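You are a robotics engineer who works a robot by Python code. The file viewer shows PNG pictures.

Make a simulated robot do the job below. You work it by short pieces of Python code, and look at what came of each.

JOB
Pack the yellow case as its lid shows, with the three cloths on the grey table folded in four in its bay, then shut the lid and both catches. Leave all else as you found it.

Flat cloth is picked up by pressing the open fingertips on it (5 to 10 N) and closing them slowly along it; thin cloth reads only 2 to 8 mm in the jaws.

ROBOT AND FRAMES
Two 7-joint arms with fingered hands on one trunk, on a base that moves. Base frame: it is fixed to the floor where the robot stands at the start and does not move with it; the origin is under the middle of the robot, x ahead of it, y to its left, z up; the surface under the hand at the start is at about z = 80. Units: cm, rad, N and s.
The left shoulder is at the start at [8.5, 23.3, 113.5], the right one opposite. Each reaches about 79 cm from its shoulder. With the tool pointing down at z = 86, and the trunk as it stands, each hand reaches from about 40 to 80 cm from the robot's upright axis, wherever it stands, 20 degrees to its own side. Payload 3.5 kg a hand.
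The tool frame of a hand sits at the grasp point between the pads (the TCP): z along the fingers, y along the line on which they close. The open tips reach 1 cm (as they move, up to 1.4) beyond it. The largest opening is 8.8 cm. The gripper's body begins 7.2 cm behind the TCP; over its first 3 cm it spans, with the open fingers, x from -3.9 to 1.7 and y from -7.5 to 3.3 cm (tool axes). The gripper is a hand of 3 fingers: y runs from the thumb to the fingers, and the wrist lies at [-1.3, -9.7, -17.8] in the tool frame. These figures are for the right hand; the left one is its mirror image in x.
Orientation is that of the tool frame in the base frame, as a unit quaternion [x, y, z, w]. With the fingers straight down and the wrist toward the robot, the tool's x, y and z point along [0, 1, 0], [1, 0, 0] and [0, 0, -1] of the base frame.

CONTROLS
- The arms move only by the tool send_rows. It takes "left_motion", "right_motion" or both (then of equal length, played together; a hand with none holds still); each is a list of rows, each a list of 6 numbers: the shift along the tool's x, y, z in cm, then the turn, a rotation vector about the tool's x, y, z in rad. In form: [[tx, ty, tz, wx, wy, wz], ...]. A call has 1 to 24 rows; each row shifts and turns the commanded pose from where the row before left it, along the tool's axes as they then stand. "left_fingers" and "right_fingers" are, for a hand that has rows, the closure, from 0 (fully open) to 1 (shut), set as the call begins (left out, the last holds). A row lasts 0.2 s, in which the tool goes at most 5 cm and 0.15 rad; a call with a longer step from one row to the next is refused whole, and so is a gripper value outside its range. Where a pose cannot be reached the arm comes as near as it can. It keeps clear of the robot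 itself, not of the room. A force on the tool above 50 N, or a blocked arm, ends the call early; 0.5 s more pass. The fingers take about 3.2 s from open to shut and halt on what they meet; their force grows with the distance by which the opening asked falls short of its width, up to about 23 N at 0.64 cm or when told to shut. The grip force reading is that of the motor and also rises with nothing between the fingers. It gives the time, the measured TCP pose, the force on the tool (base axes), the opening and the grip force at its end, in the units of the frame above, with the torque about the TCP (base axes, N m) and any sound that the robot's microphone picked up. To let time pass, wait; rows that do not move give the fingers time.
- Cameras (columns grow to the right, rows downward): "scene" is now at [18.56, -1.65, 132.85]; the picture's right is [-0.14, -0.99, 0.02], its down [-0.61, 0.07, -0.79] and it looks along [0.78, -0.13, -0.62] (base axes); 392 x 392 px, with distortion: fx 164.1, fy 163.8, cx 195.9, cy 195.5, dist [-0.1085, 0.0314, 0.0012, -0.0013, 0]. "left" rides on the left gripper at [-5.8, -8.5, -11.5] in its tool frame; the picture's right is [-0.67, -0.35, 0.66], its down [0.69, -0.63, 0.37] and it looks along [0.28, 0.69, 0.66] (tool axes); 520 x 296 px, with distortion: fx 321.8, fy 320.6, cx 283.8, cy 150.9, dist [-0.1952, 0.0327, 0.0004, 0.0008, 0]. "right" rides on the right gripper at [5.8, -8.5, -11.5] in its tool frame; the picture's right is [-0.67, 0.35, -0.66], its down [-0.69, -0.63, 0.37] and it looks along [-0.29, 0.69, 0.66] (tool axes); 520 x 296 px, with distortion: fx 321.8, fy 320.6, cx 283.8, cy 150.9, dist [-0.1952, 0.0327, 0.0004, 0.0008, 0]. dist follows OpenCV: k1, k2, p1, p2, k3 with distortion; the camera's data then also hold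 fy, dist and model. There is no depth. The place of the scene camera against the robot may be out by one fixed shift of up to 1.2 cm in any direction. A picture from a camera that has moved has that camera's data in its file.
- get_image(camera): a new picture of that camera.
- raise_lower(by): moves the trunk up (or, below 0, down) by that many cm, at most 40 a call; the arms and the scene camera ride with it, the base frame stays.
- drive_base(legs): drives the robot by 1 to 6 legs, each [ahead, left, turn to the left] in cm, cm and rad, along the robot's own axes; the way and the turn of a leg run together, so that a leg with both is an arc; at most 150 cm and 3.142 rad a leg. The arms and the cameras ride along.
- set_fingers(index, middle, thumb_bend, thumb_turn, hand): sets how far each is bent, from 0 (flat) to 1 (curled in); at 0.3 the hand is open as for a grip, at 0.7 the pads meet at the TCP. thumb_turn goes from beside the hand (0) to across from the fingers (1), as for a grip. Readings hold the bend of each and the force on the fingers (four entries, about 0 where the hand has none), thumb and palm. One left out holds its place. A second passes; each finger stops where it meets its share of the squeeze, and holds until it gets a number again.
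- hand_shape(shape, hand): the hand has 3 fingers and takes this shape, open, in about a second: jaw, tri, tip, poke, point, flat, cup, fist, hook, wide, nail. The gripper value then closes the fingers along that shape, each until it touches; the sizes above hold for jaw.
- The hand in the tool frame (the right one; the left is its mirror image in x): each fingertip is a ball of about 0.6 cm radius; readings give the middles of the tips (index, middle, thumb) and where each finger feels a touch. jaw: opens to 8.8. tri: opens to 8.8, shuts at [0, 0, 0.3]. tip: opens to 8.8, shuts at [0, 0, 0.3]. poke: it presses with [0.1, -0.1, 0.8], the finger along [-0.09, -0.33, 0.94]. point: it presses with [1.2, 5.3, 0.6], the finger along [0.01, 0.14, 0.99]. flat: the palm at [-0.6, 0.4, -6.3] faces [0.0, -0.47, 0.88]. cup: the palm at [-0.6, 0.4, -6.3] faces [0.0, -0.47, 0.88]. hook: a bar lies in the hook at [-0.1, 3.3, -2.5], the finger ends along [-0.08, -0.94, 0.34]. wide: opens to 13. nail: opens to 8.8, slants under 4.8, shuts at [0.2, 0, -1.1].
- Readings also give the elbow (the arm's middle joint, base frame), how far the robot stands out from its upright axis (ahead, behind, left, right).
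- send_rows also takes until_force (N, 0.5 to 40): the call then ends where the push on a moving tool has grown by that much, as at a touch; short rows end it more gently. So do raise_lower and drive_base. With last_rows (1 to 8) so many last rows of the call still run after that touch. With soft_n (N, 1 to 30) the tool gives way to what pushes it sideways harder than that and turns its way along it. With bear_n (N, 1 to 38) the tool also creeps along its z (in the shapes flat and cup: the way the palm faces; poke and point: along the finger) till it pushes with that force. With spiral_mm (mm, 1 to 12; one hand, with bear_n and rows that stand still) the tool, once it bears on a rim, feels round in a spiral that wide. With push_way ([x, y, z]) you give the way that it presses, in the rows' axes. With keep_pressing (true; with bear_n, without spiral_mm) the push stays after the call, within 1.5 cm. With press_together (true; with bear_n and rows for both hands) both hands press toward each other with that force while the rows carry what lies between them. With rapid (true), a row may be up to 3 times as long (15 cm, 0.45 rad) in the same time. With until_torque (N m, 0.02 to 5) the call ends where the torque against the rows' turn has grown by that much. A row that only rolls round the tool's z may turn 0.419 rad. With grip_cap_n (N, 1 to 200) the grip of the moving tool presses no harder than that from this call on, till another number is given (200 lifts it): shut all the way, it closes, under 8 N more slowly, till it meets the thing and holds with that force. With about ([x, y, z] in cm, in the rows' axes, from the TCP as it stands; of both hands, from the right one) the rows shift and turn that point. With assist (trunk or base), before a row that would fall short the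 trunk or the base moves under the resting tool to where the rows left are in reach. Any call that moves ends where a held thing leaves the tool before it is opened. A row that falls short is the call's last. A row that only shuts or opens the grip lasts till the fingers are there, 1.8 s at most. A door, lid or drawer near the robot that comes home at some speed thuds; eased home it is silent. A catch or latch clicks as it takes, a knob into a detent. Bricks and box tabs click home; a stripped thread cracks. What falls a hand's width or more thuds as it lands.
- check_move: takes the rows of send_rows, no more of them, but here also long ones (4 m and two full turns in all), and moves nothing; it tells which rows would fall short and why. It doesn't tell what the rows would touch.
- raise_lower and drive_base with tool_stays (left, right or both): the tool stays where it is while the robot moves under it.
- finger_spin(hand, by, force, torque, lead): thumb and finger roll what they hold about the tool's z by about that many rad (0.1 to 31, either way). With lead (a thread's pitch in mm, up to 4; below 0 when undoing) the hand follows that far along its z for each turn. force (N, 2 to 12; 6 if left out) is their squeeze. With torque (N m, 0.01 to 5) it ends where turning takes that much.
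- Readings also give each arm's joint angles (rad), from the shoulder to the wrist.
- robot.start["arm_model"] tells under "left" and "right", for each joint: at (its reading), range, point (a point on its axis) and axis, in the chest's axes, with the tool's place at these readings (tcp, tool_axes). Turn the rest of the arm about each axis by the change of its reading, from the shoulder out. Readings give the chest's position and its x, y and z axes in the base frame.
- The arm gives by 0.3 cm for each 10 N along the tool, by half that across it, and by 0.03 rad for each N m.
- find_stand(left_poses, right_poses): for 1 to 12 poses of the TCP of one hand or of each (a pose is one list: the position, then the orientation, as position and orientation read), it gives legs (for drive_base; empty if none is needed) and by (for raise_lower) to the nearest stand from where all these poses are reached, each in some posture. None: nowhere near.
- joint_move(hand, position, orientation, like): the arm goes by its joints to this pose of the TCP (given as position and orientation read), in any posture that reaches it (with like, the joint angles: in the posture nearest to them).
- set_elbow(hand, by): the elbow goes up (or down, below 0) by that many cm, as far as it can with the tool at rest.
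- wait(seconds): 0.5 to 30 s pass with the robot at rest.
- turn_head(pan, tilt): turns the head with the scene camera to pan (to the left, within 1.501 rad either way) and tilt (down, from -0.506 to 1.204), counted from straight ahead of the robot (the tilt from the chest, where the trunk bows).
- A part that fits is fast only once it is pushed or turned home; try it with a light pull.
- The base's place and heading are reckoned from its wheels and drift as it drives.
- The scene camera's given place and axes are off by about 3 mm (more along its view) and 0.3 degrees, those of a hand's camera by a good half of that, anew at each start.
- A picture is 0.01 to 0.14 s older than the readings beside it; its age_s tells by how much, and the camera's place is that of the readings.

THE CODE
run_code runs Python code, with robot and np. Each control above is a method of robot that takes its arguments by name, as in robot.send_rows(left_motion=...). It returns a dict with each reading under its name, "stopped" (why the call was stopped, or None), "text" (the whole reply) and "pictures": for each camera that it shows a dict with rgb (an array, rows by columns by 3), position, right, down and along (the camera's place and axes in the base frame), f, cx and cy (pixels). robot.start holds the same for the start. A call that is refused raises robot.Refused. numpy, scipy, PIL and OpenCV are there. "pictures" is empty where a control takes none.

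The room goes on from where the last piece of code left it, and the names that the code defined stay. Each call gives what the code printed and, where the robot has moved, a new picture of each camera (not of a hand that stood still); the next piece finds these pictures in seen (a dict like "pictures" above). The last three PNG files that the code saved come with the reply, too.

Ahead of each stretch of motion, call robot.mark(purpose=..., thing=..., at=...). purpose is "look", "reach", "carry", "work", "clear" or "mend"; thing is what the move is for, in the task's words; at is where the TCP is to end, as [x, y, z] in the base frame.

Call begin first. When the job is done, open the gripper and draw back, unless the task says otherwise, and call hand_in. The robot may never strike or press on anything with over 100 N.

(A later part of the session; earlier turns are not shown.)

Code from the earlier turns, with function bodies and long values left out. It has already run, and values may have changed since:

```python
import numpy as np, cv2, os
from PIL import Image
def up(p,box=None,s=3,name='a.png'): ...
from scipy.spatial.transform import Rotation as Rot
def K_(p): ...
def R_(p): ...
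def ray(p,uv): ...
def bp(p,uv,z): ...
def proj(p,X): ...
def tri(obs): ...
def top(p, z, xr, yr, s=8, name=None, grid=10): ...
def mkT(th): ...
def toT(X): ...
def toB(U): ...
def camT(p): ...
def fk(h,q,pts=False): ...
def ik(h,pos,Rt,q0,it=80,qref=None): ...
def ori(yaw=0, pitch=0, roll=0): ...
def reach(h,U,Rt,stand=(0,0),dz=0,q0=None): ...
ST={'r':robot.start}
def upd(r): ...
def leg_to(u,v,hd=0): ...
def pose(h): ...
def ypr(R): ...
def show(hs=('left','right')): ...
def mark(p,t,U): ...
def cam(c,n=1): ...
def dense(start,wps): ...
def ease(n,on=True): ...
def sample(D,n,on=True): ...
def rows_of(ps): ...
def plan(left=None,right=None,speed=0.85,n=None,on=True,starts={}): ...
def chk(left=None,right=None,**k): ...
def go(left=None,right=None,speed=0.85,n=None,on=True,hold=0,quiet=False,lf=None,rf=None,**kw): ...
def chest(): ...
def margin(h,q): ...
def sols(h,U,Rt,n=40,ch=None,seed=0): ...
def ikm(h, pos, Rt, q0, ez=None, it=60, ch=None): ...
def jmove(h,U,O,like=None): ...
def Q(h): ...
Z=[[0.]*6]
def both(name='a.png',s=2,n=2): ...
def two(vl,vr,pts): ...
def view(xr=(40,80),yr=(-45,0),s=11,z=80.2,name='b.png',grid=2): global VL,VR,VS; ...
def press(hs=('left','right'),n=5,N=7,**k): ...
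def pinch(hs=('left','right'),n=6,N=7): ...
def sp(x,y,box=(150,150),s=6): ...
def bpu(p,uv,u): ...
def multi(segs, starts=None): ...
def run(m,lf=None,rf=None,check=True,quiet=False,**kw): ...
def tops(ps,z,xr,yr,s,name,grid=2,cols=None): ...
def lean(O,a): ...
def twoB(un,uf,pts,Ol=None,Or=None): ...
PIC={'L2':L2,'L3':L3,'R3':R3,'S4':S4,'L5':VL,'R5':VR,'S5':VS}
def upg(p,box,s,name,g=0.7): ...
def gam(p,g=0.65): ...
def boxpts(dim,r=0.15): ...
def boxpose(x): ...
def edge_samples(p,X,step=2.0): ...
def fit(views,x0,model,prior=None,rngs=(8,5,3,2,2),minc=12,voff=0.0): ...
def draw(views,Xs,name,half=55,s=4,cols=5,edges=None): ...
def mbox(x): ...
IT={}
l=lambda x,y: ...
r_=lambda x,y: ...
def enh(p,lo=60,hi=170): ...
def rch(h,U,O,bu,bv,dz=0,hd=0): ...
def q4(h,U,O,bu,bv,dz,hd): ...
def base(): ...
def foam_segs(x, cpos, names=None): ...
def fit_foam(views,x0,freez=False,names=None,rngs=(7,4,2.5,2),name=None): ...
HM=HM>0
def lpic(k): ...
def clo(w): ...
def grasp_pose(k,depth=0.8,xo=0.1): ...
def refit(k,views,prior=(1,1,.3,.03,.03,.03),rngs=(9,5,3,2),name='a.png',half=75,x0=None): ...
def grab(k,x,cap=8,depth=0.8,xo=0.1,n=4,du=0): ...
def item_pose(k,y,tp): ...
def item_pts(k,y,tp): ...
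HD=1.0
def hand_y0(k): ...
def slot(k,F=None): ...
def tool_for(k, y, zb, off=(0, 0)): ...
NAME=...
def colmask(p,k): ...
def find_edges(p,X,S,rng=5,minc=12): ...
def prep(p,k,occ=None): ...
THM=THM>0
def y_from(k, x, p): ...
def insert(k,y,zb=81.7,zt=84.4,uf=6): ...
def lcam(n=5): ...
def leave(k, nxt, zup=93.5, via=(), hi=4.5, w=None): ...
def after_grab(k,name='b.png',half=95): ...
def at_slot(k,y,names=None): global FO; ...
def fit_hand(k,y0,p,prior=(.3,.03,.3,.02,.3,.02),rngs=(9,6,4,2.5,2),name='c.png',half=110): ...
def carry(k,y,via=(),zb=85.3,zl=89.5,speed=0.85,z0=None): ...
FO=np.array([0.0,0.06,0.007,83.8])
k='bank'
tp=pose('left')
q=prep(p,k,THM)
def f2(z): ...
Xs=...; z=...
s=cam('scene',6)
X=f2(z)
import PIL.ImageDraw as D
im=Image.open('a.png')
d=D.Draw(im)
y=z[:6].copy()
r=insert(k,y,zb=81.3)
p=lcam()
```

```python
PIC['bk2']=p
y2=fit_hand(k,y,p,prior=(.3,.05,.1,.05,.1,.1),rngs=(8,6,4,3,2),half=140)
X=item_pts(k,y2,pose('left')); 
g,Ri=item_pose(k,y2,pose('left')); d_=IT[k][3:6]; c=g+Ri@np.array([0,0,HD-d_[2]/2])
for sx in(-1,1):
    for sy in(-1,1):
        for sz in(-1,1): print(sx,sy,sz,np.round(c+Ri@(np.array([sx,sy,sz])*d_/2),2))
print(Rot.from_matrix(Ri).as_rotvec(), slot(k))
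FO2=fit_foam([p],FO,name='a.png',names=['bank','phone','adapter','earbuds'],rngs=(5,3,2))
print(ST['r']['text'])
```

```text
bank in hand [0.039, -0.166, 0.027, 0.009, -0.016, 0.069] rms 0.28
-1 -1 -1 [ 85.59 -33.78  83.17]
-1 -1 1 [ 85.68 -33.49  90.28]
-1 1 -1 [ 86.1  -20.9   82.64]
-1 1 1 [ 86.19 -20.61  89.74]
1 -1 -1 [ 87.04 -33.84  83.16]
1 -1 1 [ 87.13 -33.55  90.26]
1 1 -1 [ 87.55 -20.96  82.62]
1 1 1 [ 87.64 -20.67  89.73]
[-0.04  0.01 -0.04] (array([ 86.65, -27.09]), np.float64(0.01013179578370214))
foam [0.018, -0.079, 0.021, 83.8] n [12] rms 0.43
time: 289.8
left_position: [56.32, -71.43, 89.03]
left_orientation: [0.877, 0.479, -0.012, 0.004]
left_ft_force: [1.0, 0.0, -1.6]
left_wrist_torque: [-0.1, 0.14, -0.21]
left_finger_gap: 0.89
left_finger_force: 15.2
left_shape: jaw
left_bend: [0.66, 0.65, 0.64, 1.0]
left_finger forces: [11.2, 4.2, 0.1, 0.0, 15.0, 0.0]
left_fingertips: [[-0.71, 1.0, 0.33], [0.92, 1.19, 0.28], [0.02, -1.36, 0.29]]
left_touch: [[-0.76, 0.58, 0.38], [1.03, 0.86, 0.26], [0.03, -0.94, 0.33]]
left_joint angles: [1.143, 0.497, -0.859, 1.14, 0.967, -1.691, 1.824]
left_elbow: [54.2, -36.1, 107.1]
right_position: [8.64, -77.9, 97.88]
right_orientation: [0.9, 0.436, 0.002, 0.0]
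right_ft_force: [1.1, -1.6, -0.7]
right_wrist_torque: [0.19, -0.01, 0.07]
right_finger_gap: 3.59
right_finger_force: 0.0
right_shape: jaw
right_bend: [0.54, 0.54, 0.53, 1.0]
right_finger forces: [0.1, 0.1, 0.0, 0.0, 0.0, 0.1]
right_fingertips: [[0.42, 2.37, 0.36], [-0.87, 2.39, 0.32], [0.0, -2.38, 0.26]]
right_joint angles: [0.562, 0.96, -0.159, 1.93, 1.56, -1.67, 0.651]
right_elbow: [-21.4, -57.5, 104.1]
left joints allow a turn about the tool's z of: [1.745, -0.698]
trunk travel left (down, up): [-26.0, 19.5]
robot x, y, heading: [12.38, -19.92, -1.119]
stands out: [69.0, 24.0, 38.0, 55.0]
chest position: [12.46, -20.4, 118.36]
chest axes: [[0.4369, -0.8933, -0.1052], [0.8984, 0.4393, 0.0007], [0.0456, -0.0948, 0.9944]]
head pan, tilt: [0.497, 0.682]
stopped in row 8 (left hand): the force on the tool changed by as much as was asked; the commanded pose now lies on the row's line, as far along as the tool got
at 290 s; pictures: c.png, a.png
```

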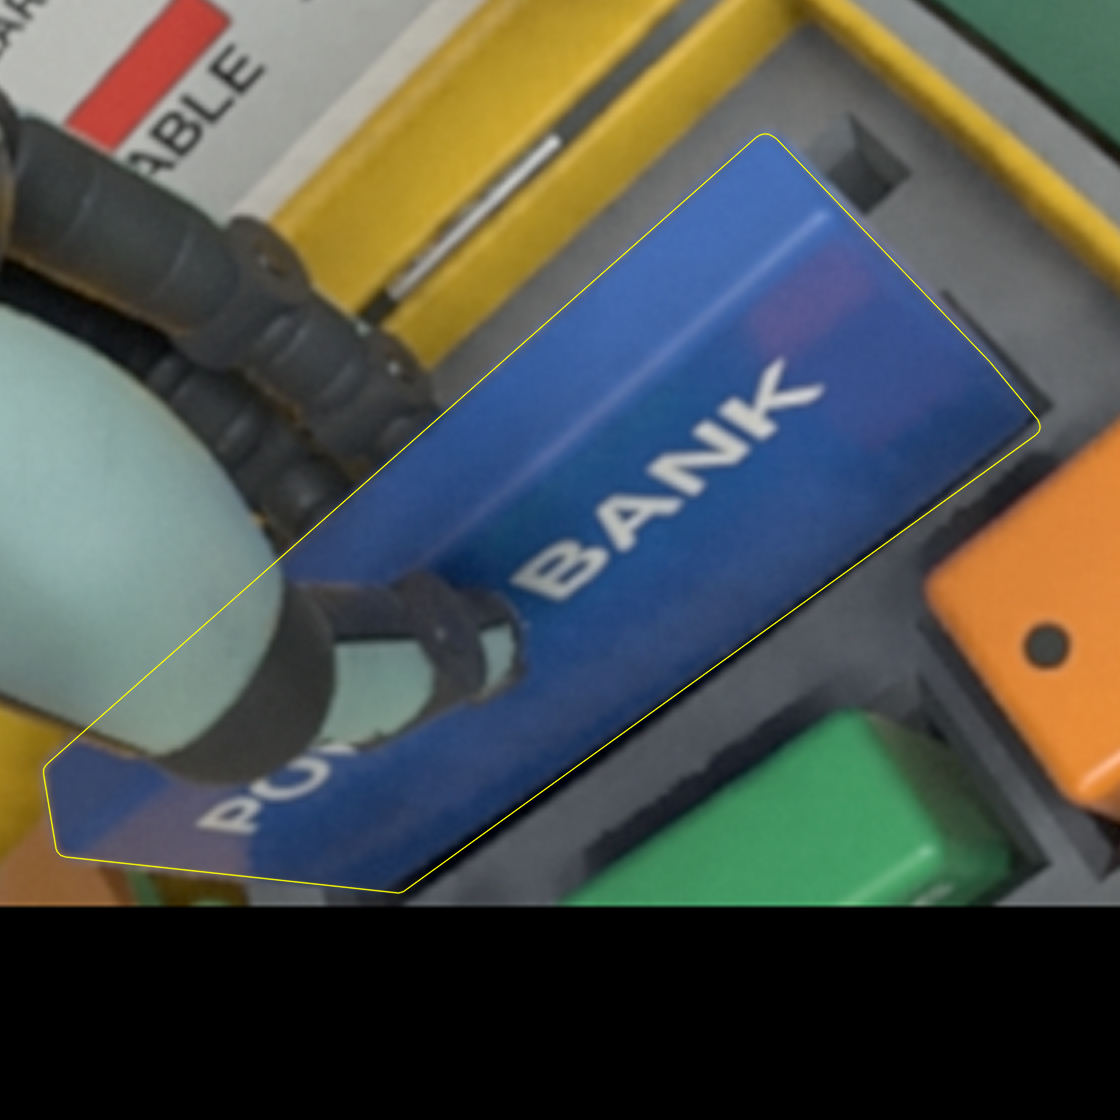

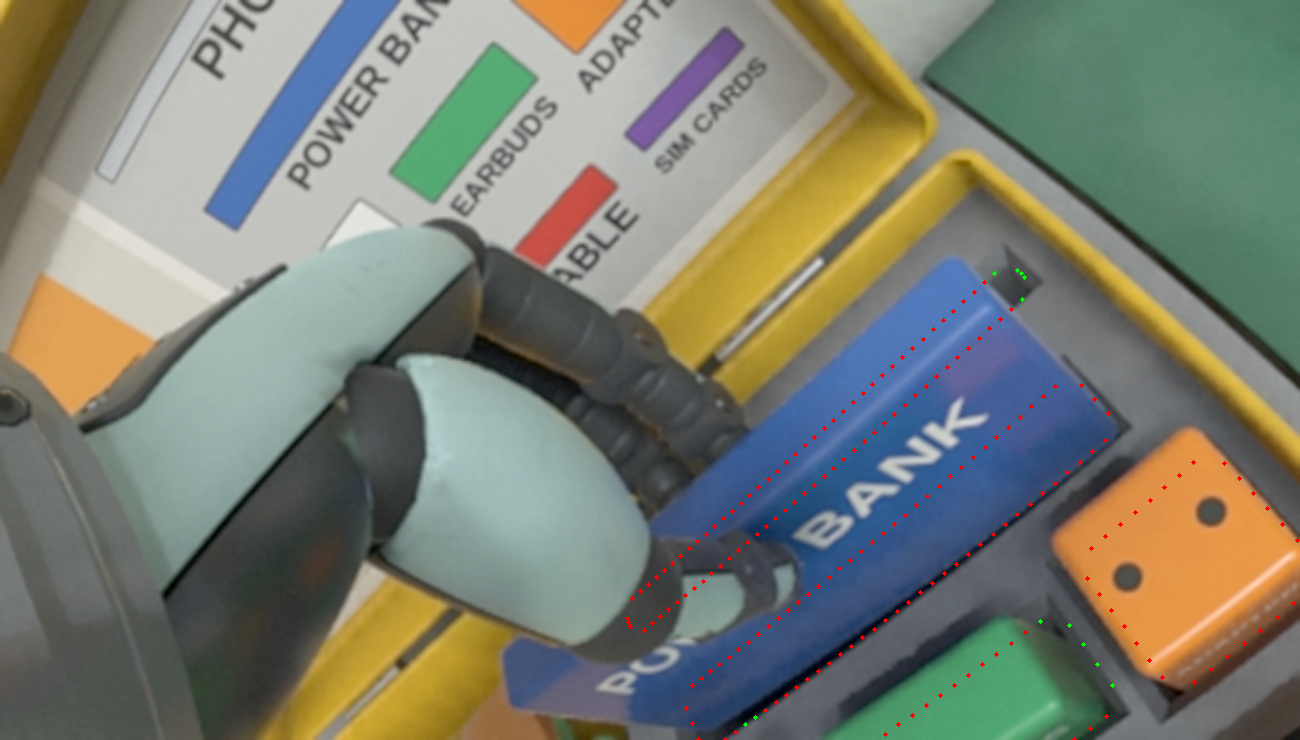

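```python
y=np.array([0.04,-0.165,0.02,0.004,-0.016,0.066])
r=insert(k,y,zb=81.3,zt=82.95,uf=7)
p=lcam(); up(p,(0,0,520,296),3,'b.png'); draw([p],[item_pts(k,y,pose('left'))],'c.png',half=140,s=4,cols=1); print(r['left_fingertips'])
```

```text
rows 9
t 291.9 stopped None base [21.55 -9.66 -0.52] chest [ 21.81  -9.81 118.36]
  left [ 86.84 -27.11  87.45] ypr [0.078, 0.004, 0.014] F [-0.    0.36 -1.  ] gap 0.92 grip 15.4 ff [11.5, 3.9, 0.0, 0.0, 15.3, 0.0] elb [ 64.5   -0.59 106.8 ]
  >> left joints allow a turn about the tool's z of: [1.745, -0.524]
target [ 86.81 -27.12  87.43] item bottom z 81.32
[[-0.66, 0.9, 0.37], [0.85, 1.13, 0.34], [-0.03, -1.31, 0.35]]
at 292 s; pictures: scene, left, b.png, c.png
```

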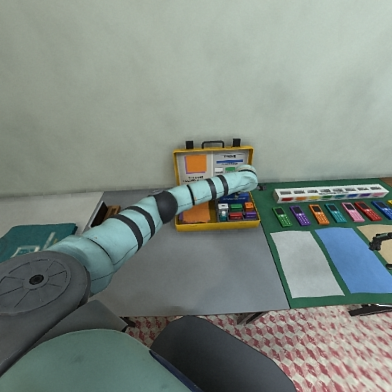

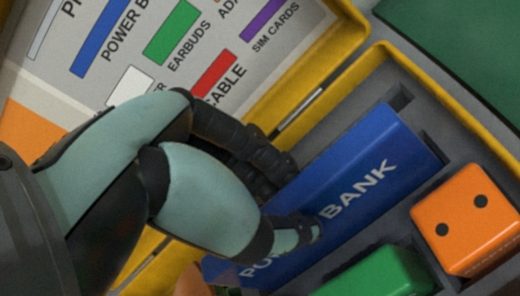

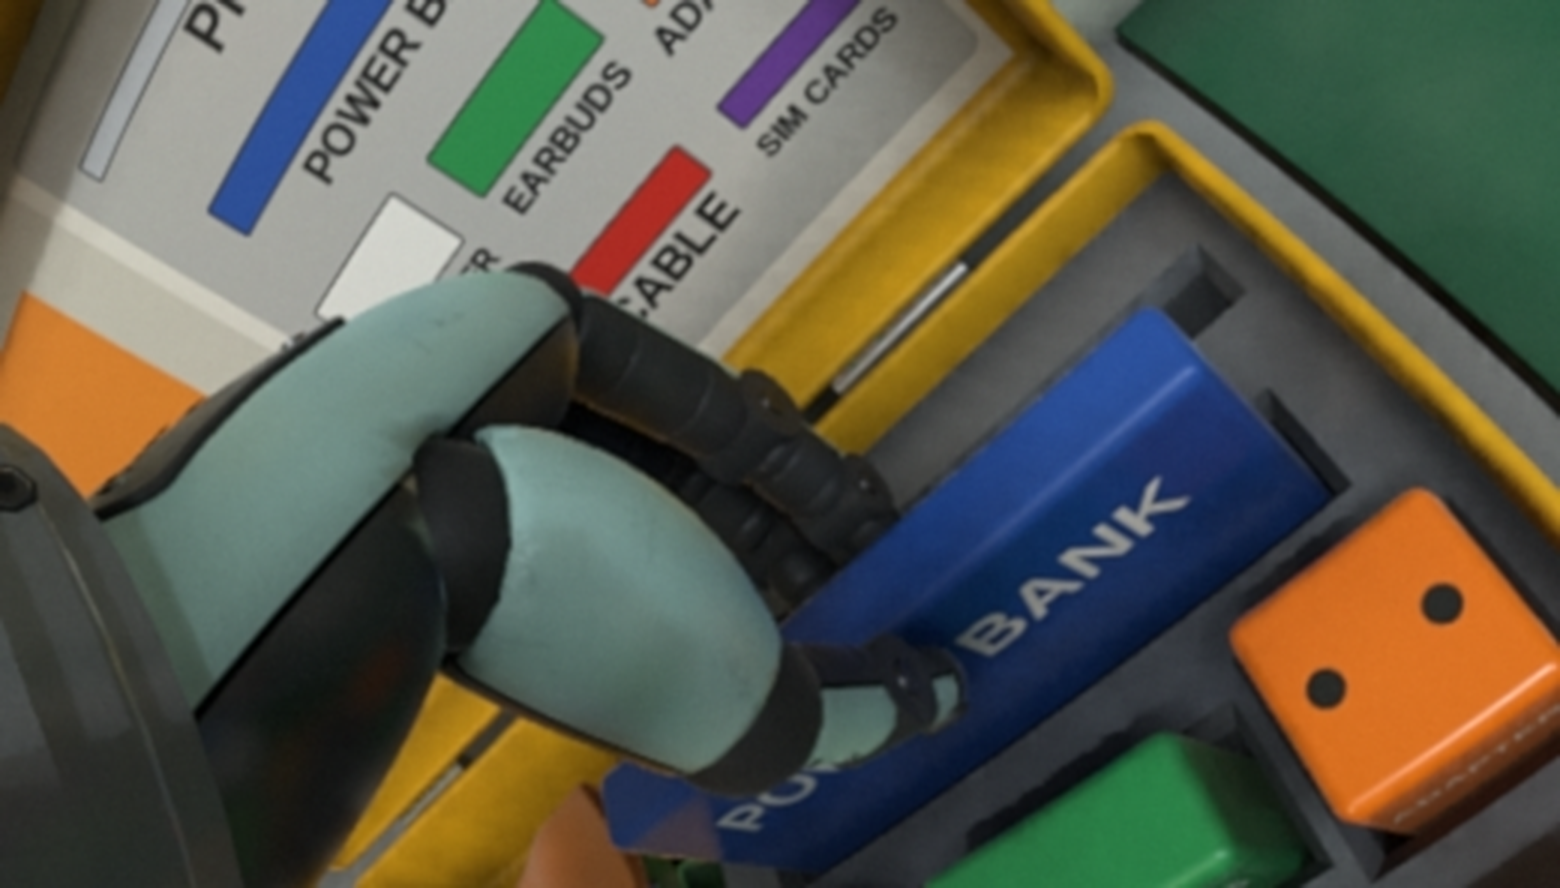

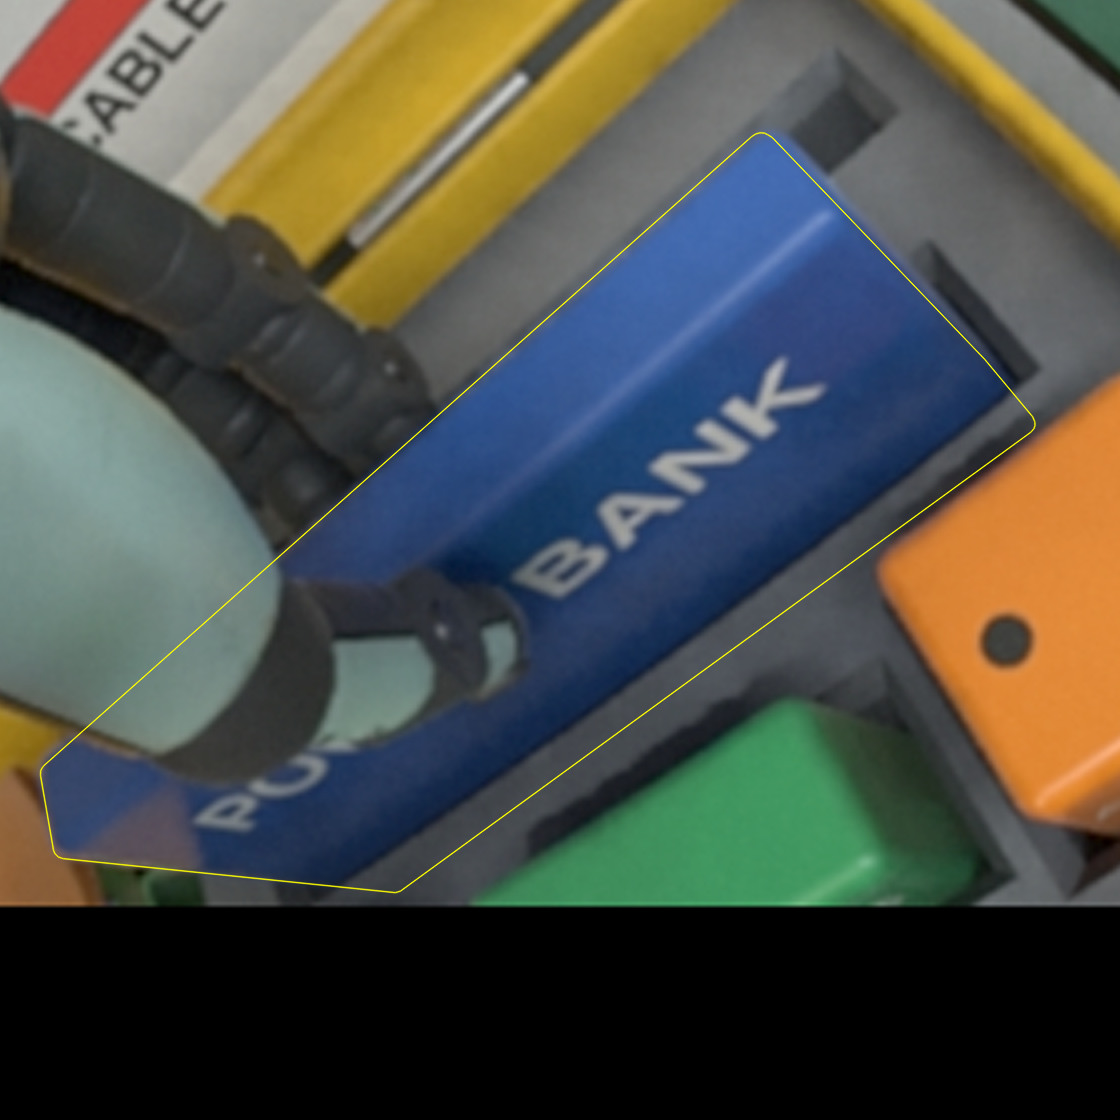

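```python
IT['phone']=np.array([80.5,34.5,-1.57,0.8,14.7,7.35])
m=leave('bank','phone',zup=94.0,hi=4.2)
r=run(m,lf=clo(2.8))
if r is not None:
    k='phone'; p=lcam(); PIC['p1']=p
    x=refit(k,[prep(p,k,HM)],half=150,prior=(1,1,.1,.05,.1,.2)); up(p,(0,0,520,296),3,'b.png')
    s=cam('scene',6); up(s,(165,130,275,240),9,'c.png')
```

```text
rows 26
t 299.6 stopped None base [21.45 -9.38 -0.52] chest [ 21.71  -9.53 118.44]
  left [80.45 34.56 90.73] ypr [-1.572, 0.002, 0.001] F [0.5  0.34 1.5 ] gap 2.65 grip 0.1 ff [0.0, 0.0, 0.1, 0.0, 0.0, 0.0] elb [ 55.59  32.09 111.1 ]
  >> left joints allow a turn about the tool's z of: [0.175, -1.396]
phone [80.43, 34.23, -1.58, 0.79, 14.7, 7.13] rms 0.24
at 300 s; pictures: scene, left, a.png, b.png, c.png
```

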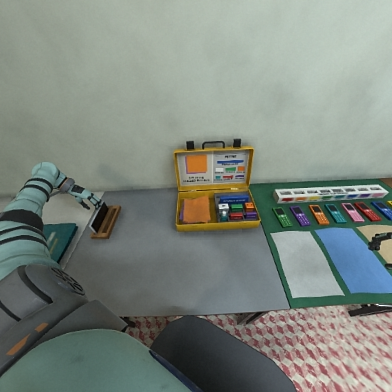

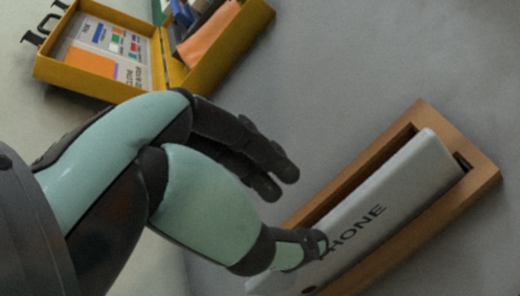

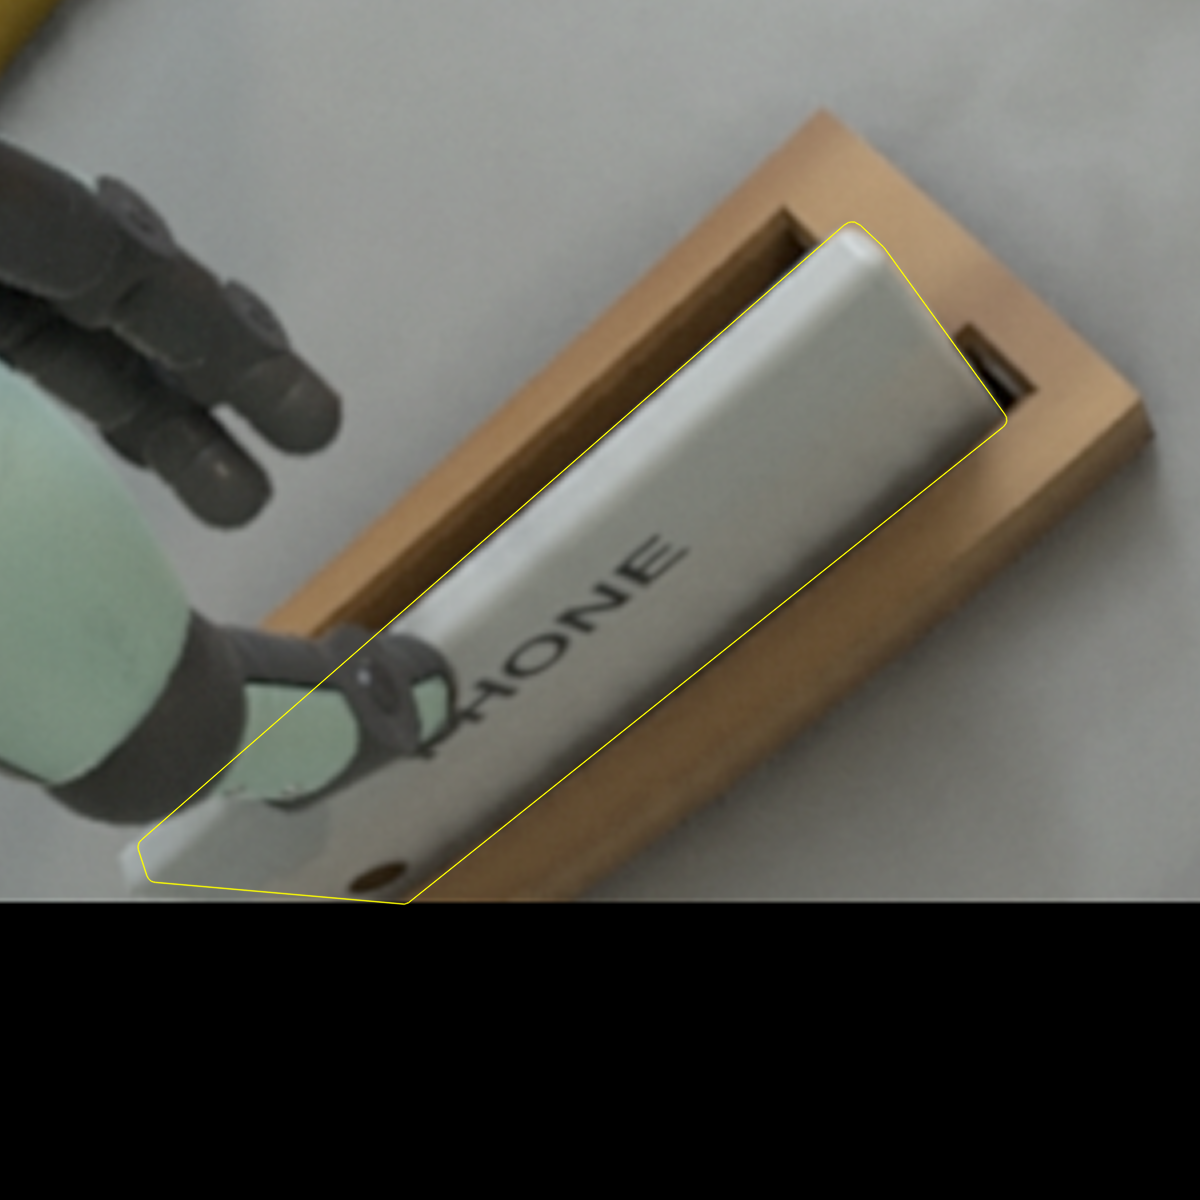

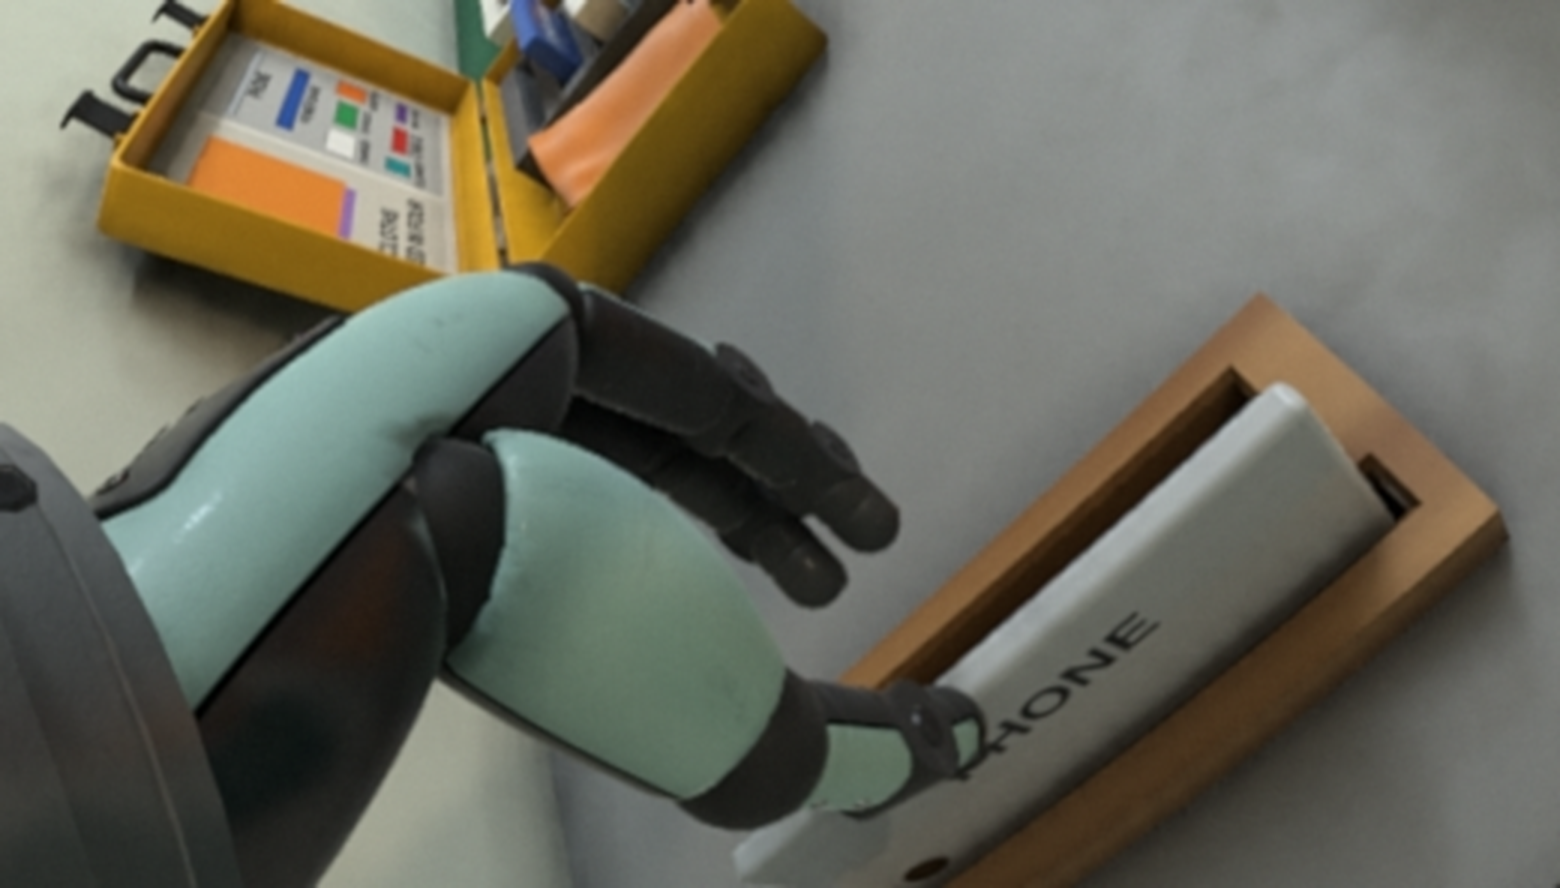

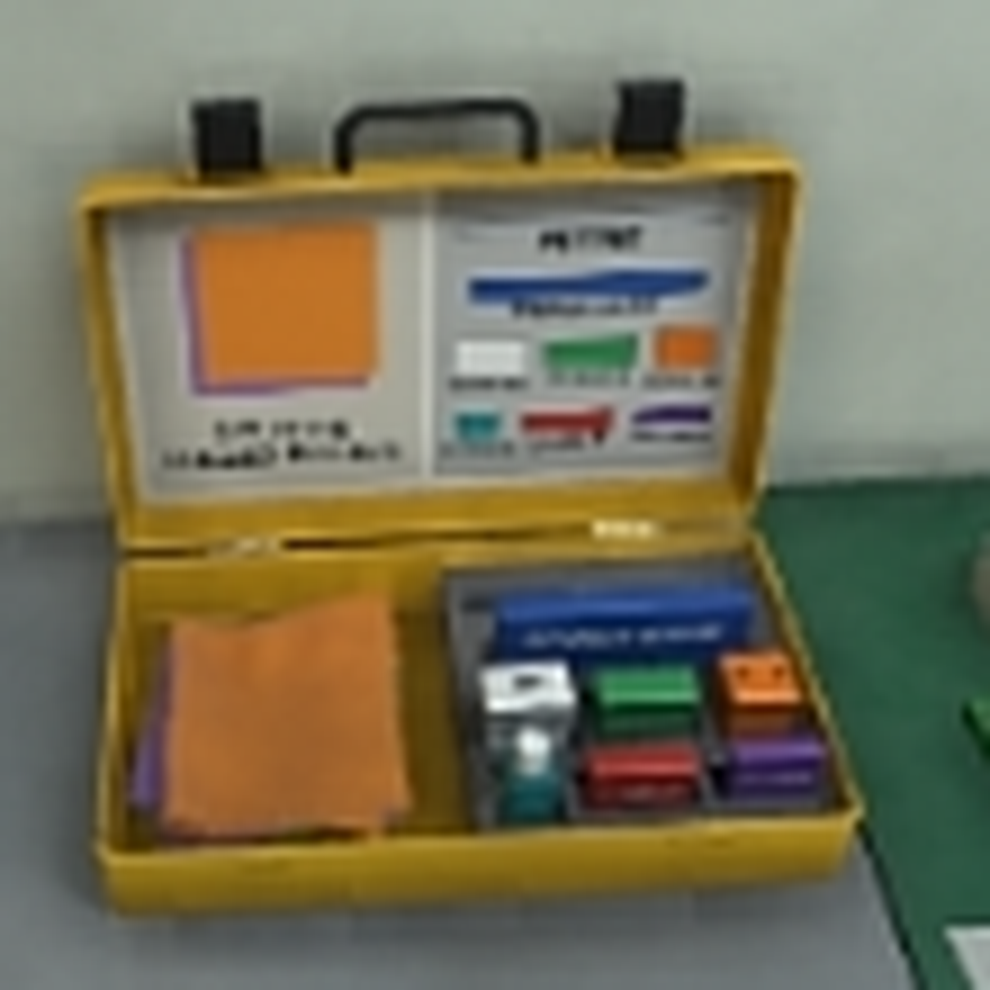

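```python
def rackmask(p):
    X=np.array([[u,v,z_] for u in np.linspace(71,90,20) for v,z_ in((34.9,83.2),(35.5,79))])
    m=np.zeros(p['rgb'].shape[:2],np.uint8); uv=proj(p,X); cv2.fillConvexPoly(m,cv2.convexHull(uv.round().astype(np.int32)),1); return (m>0)|HM
V=[prep(PIC['p1'],k,rackmask(PIC['p1'])),prep(PIC['b1'],k,rackmask(PIC['b1']))]
x=refit(k,V,half=150,prior=(1,1,.1,.03,.3,.5),x0=np.array([80.4,34.4,-1.575,0.8,14.8,7.35]),rngs=(6,4,3,2))
p=PIC['p1']
for uv in [(1232/3,367/3),(1366/3,455/3),(1420/3,503/3),(1260/3,291/3),(1501/3,511/3)]: print(bp(p,(uv[0]-.5,uv[1]-.5),82.1))
for z_ in (87.2,87.4): print([np.round(bp(p,(uv[0]-.5,uv[1]-.5),z_),2) for uv in [(1280/3,383/3),(1305/3,400/3),(733/3,855/3),(745/3,883/3)]])
```

```text
phone [80.53, 34.76, -1.56, 0.79, 14.72, 7.86] rms 0.29
[73.3  29.61 82.1 ]
[72.65 33.71 82.1 ]
[72.59 35.35 82.1 ]
[71.46 28.56 82.1 ]
[71.57 36.65 82.1 ]
[array([73.23, 34.07, 87.2 ]), array([73.15, 34.66, 87.2 ]), array([88.13, 33.88, 87.2 ]), array([88.05, 34.62, 87.2 ])]
[array([73.24, 34.19, 87.4 ]), array([73.17, 34.78, 87.4 ]), array([87.95, 34.  , 87.4 ]), array([87.87, 34.74, 87.4 ])]
at 300 s; pictures: none, as the robot has not moved
```

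```python
x=np.array([80.55,34.45,-1.575,0.8,14.72,7.25]); IT[k]=x
U,O=grasp_pose(k,1.0,0.1); U=U+[0,-0.08,0]; print(U)
mark('reach',NAME[k],U)
r=go(left=[(U+[0,0,2.2],O),(U,O)],n=4)
if not r['stopped']:
    r=upd(robot.send_rows(left_motion=Z*4,left_fingers=1,grip_cap_n=14)); show(['left']); print(r['left_fingertips'])
    p=lcam(); PIC['p2']=p
    x=refit(k,[prep(p,k,rackmask(p)|THM)],prior=(1,.1,.3,.02,.05,.2),rngs=(7,4,2.5,2),half=150)
    y=y_from(k,x,p); print(y); up(p,(0,0,520,296),3,'b.png')
```

```text
[80.45 34.37 86.3 ]
rows 4
t 300.8 stopped None base [21.48 -9.38 -0.52] chest [ 21.74  -9.53 118.43]
  left [80.47 34.42 86.21] ypr [-1.572, 0.001, -0.002] F [ 0.53 -0.6   0.9 ] gap 2.65 grip 0.0 ff [0.0, 0.0, 0.0, 0.0, 0.0, 0.0] elb [ 56.72  30.44 109.2 ]
  >> left joints allow a turn about the tool's z of: [0.175, -1.396]
t 302.8 stopped None base [21.46 -9.38 -0.52] chest [ 21.72  -9.53 118.44]
  left [80.46 34.41 86.24] ypr [-1.572, 0.001, -0.002] F [ 0.64 -0.05  1.3 ] gap 0.14 grip 14.0 ff [10.0, 4.4, 0.1, 0.0, 14.4, 0.1] elb [ 56.72  30.44 109.2 ]
  >> left joints allow a turn about the tool's z of: [0.175, -1.396]
[[-0.42, 0.69, 0.34], [0.98, 0.81, 0.3], [0.16, -0.89, 0.35]]
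phone [80.55, 34.41, -1.57, 0.8, 14.72, 7.38] rms 0.18
[ 0.05 -0.03 -0.19  0.    0.    0.  ]
at 303 s; pictures: scene, left, a.png, b.png
```

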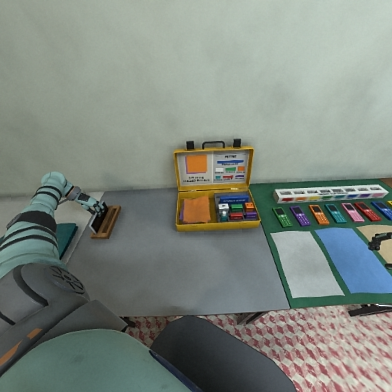

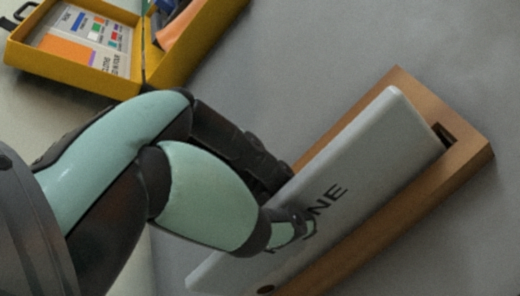

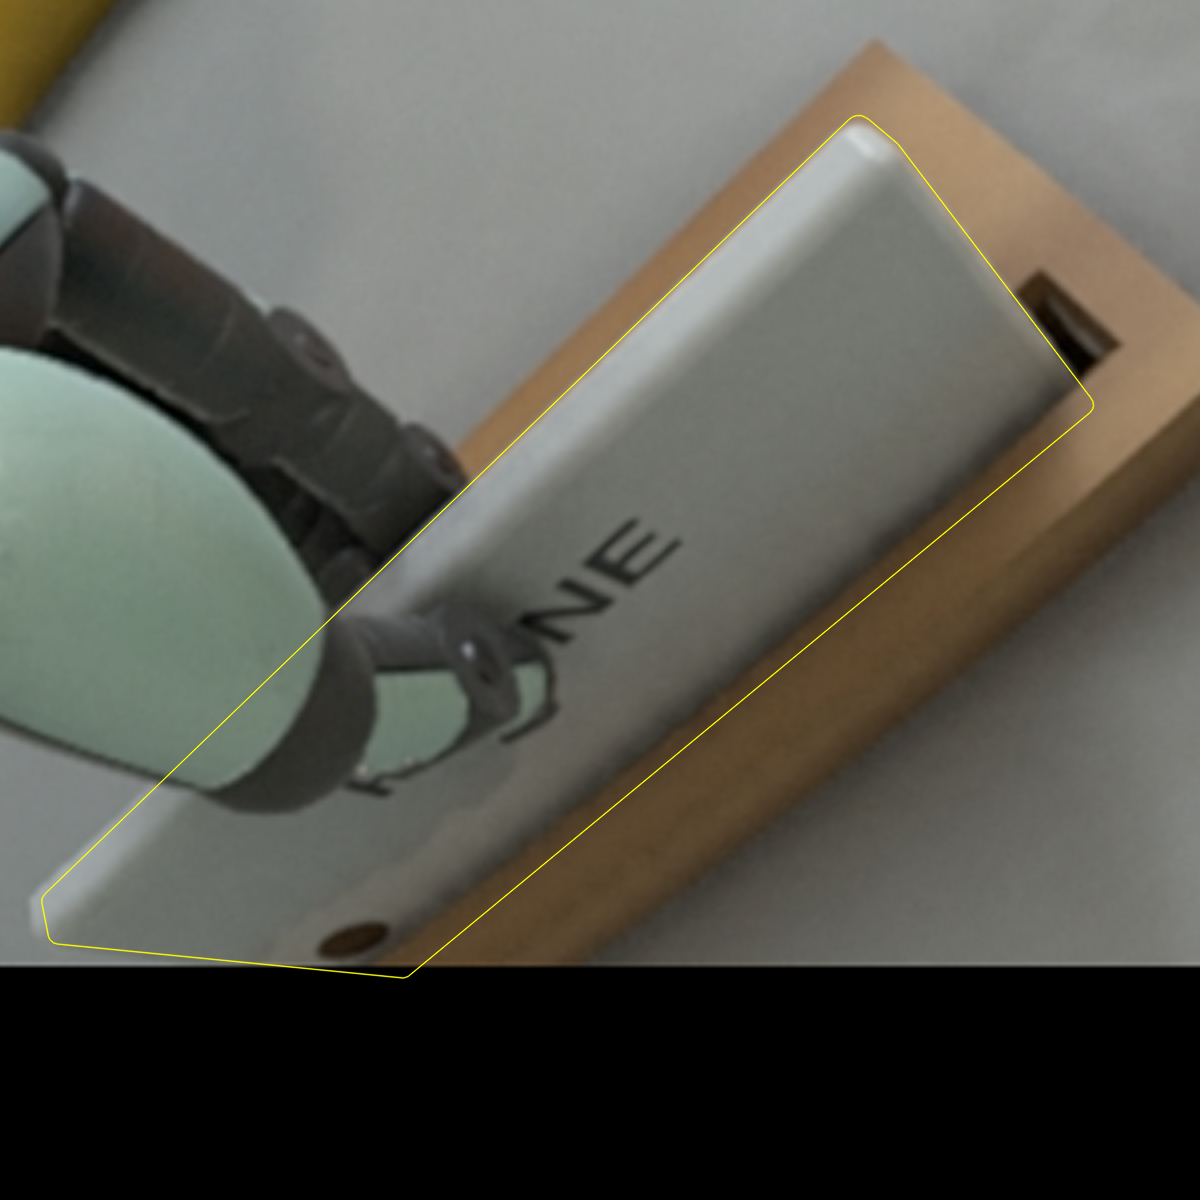

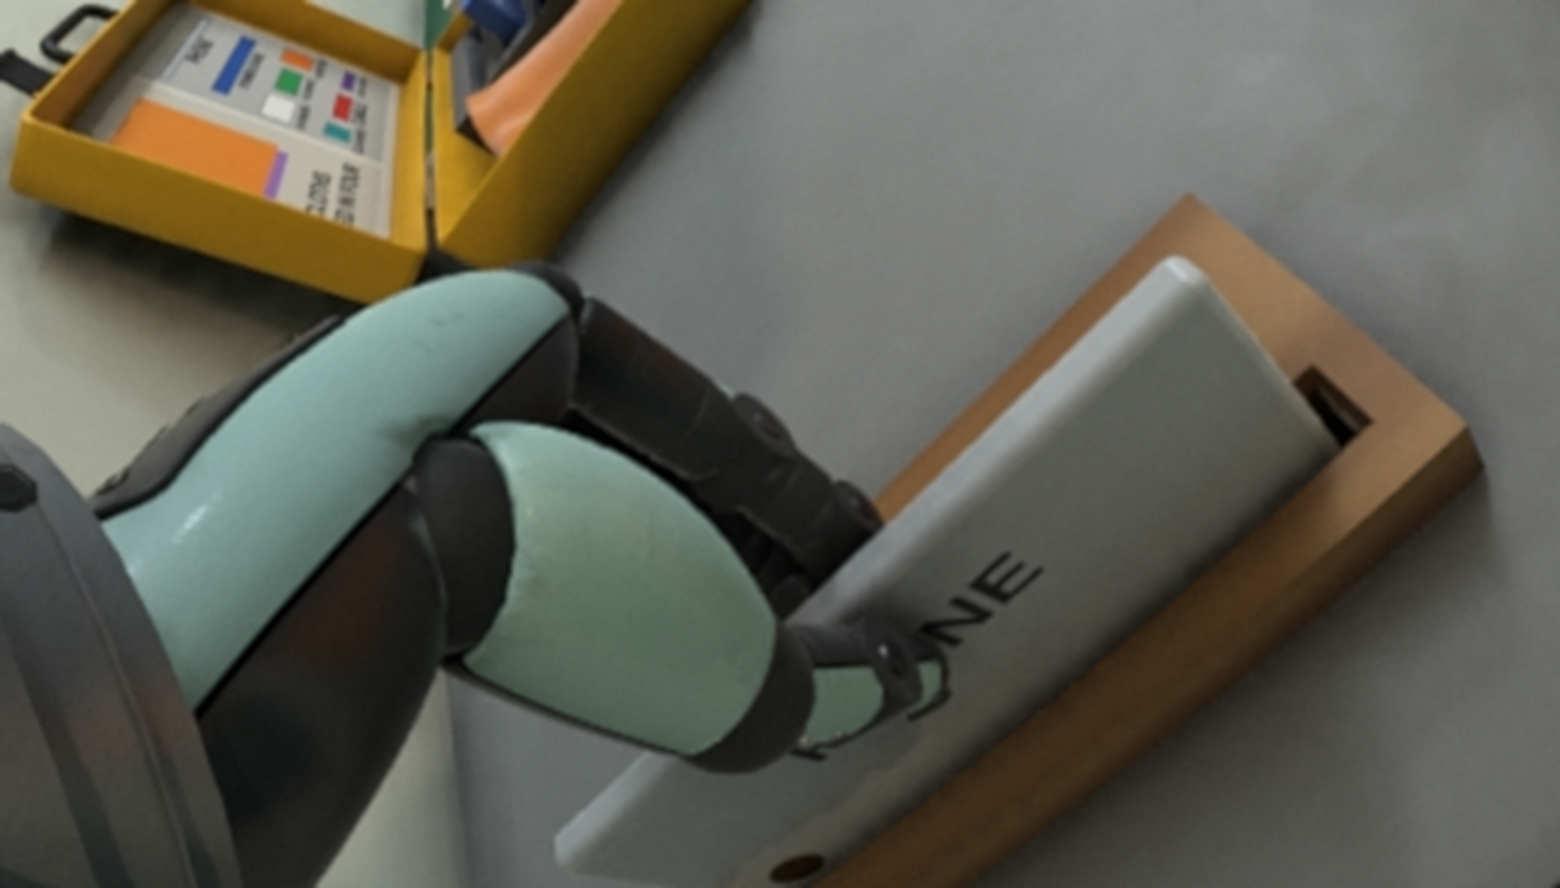

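```python
IT[k][3:6]=[0.8,14.8,7.35]; y=np.array([0.08,-0.03,-0.17,0,0,0.01])
r=carry(k,y,zb=85.2,zl=90.2,speed=0.8)
if r is not None and not r['stopped']:
    print(r['left_fingertips'])
    p=at_slot(k,y,names=['phone']); PIC['p3']=p
    draw([p],[item_pts(k,y,pose('left'))],'c.png',half=150,s=4,cols=1)
    up(p,(0,0,520,296),3,'b.png')
```

```text
rows 27
t 309.9 stopped None base [21.55 -9.66 -0.52] chest [ 21.81  -9.81 118.38]
  left [ 90.54 -27.22  91.34] ypr [0.017, 0.006, 0.003] F [ 1.19  0.57 -0.7 ] gap 0.19 grip 14.2 ff [9.4, 4.6, 0.1, 0.0, 14.0, 0.1] elb [ 65.01  -1.69 108.8 ]
  >> left joints allow a turn about the tool's z of: [1.396, -0.524]
[[-0.42, 0.69, 0.34], [0.89, 0.81, 0.26], [0.08, -0.89, 0.24]]
foam [0.019, 0.063, 0.011, 83.8] n [43] rms 0.18
at 310 s; pictures: scene, left, a.png, c.png, b.png
```

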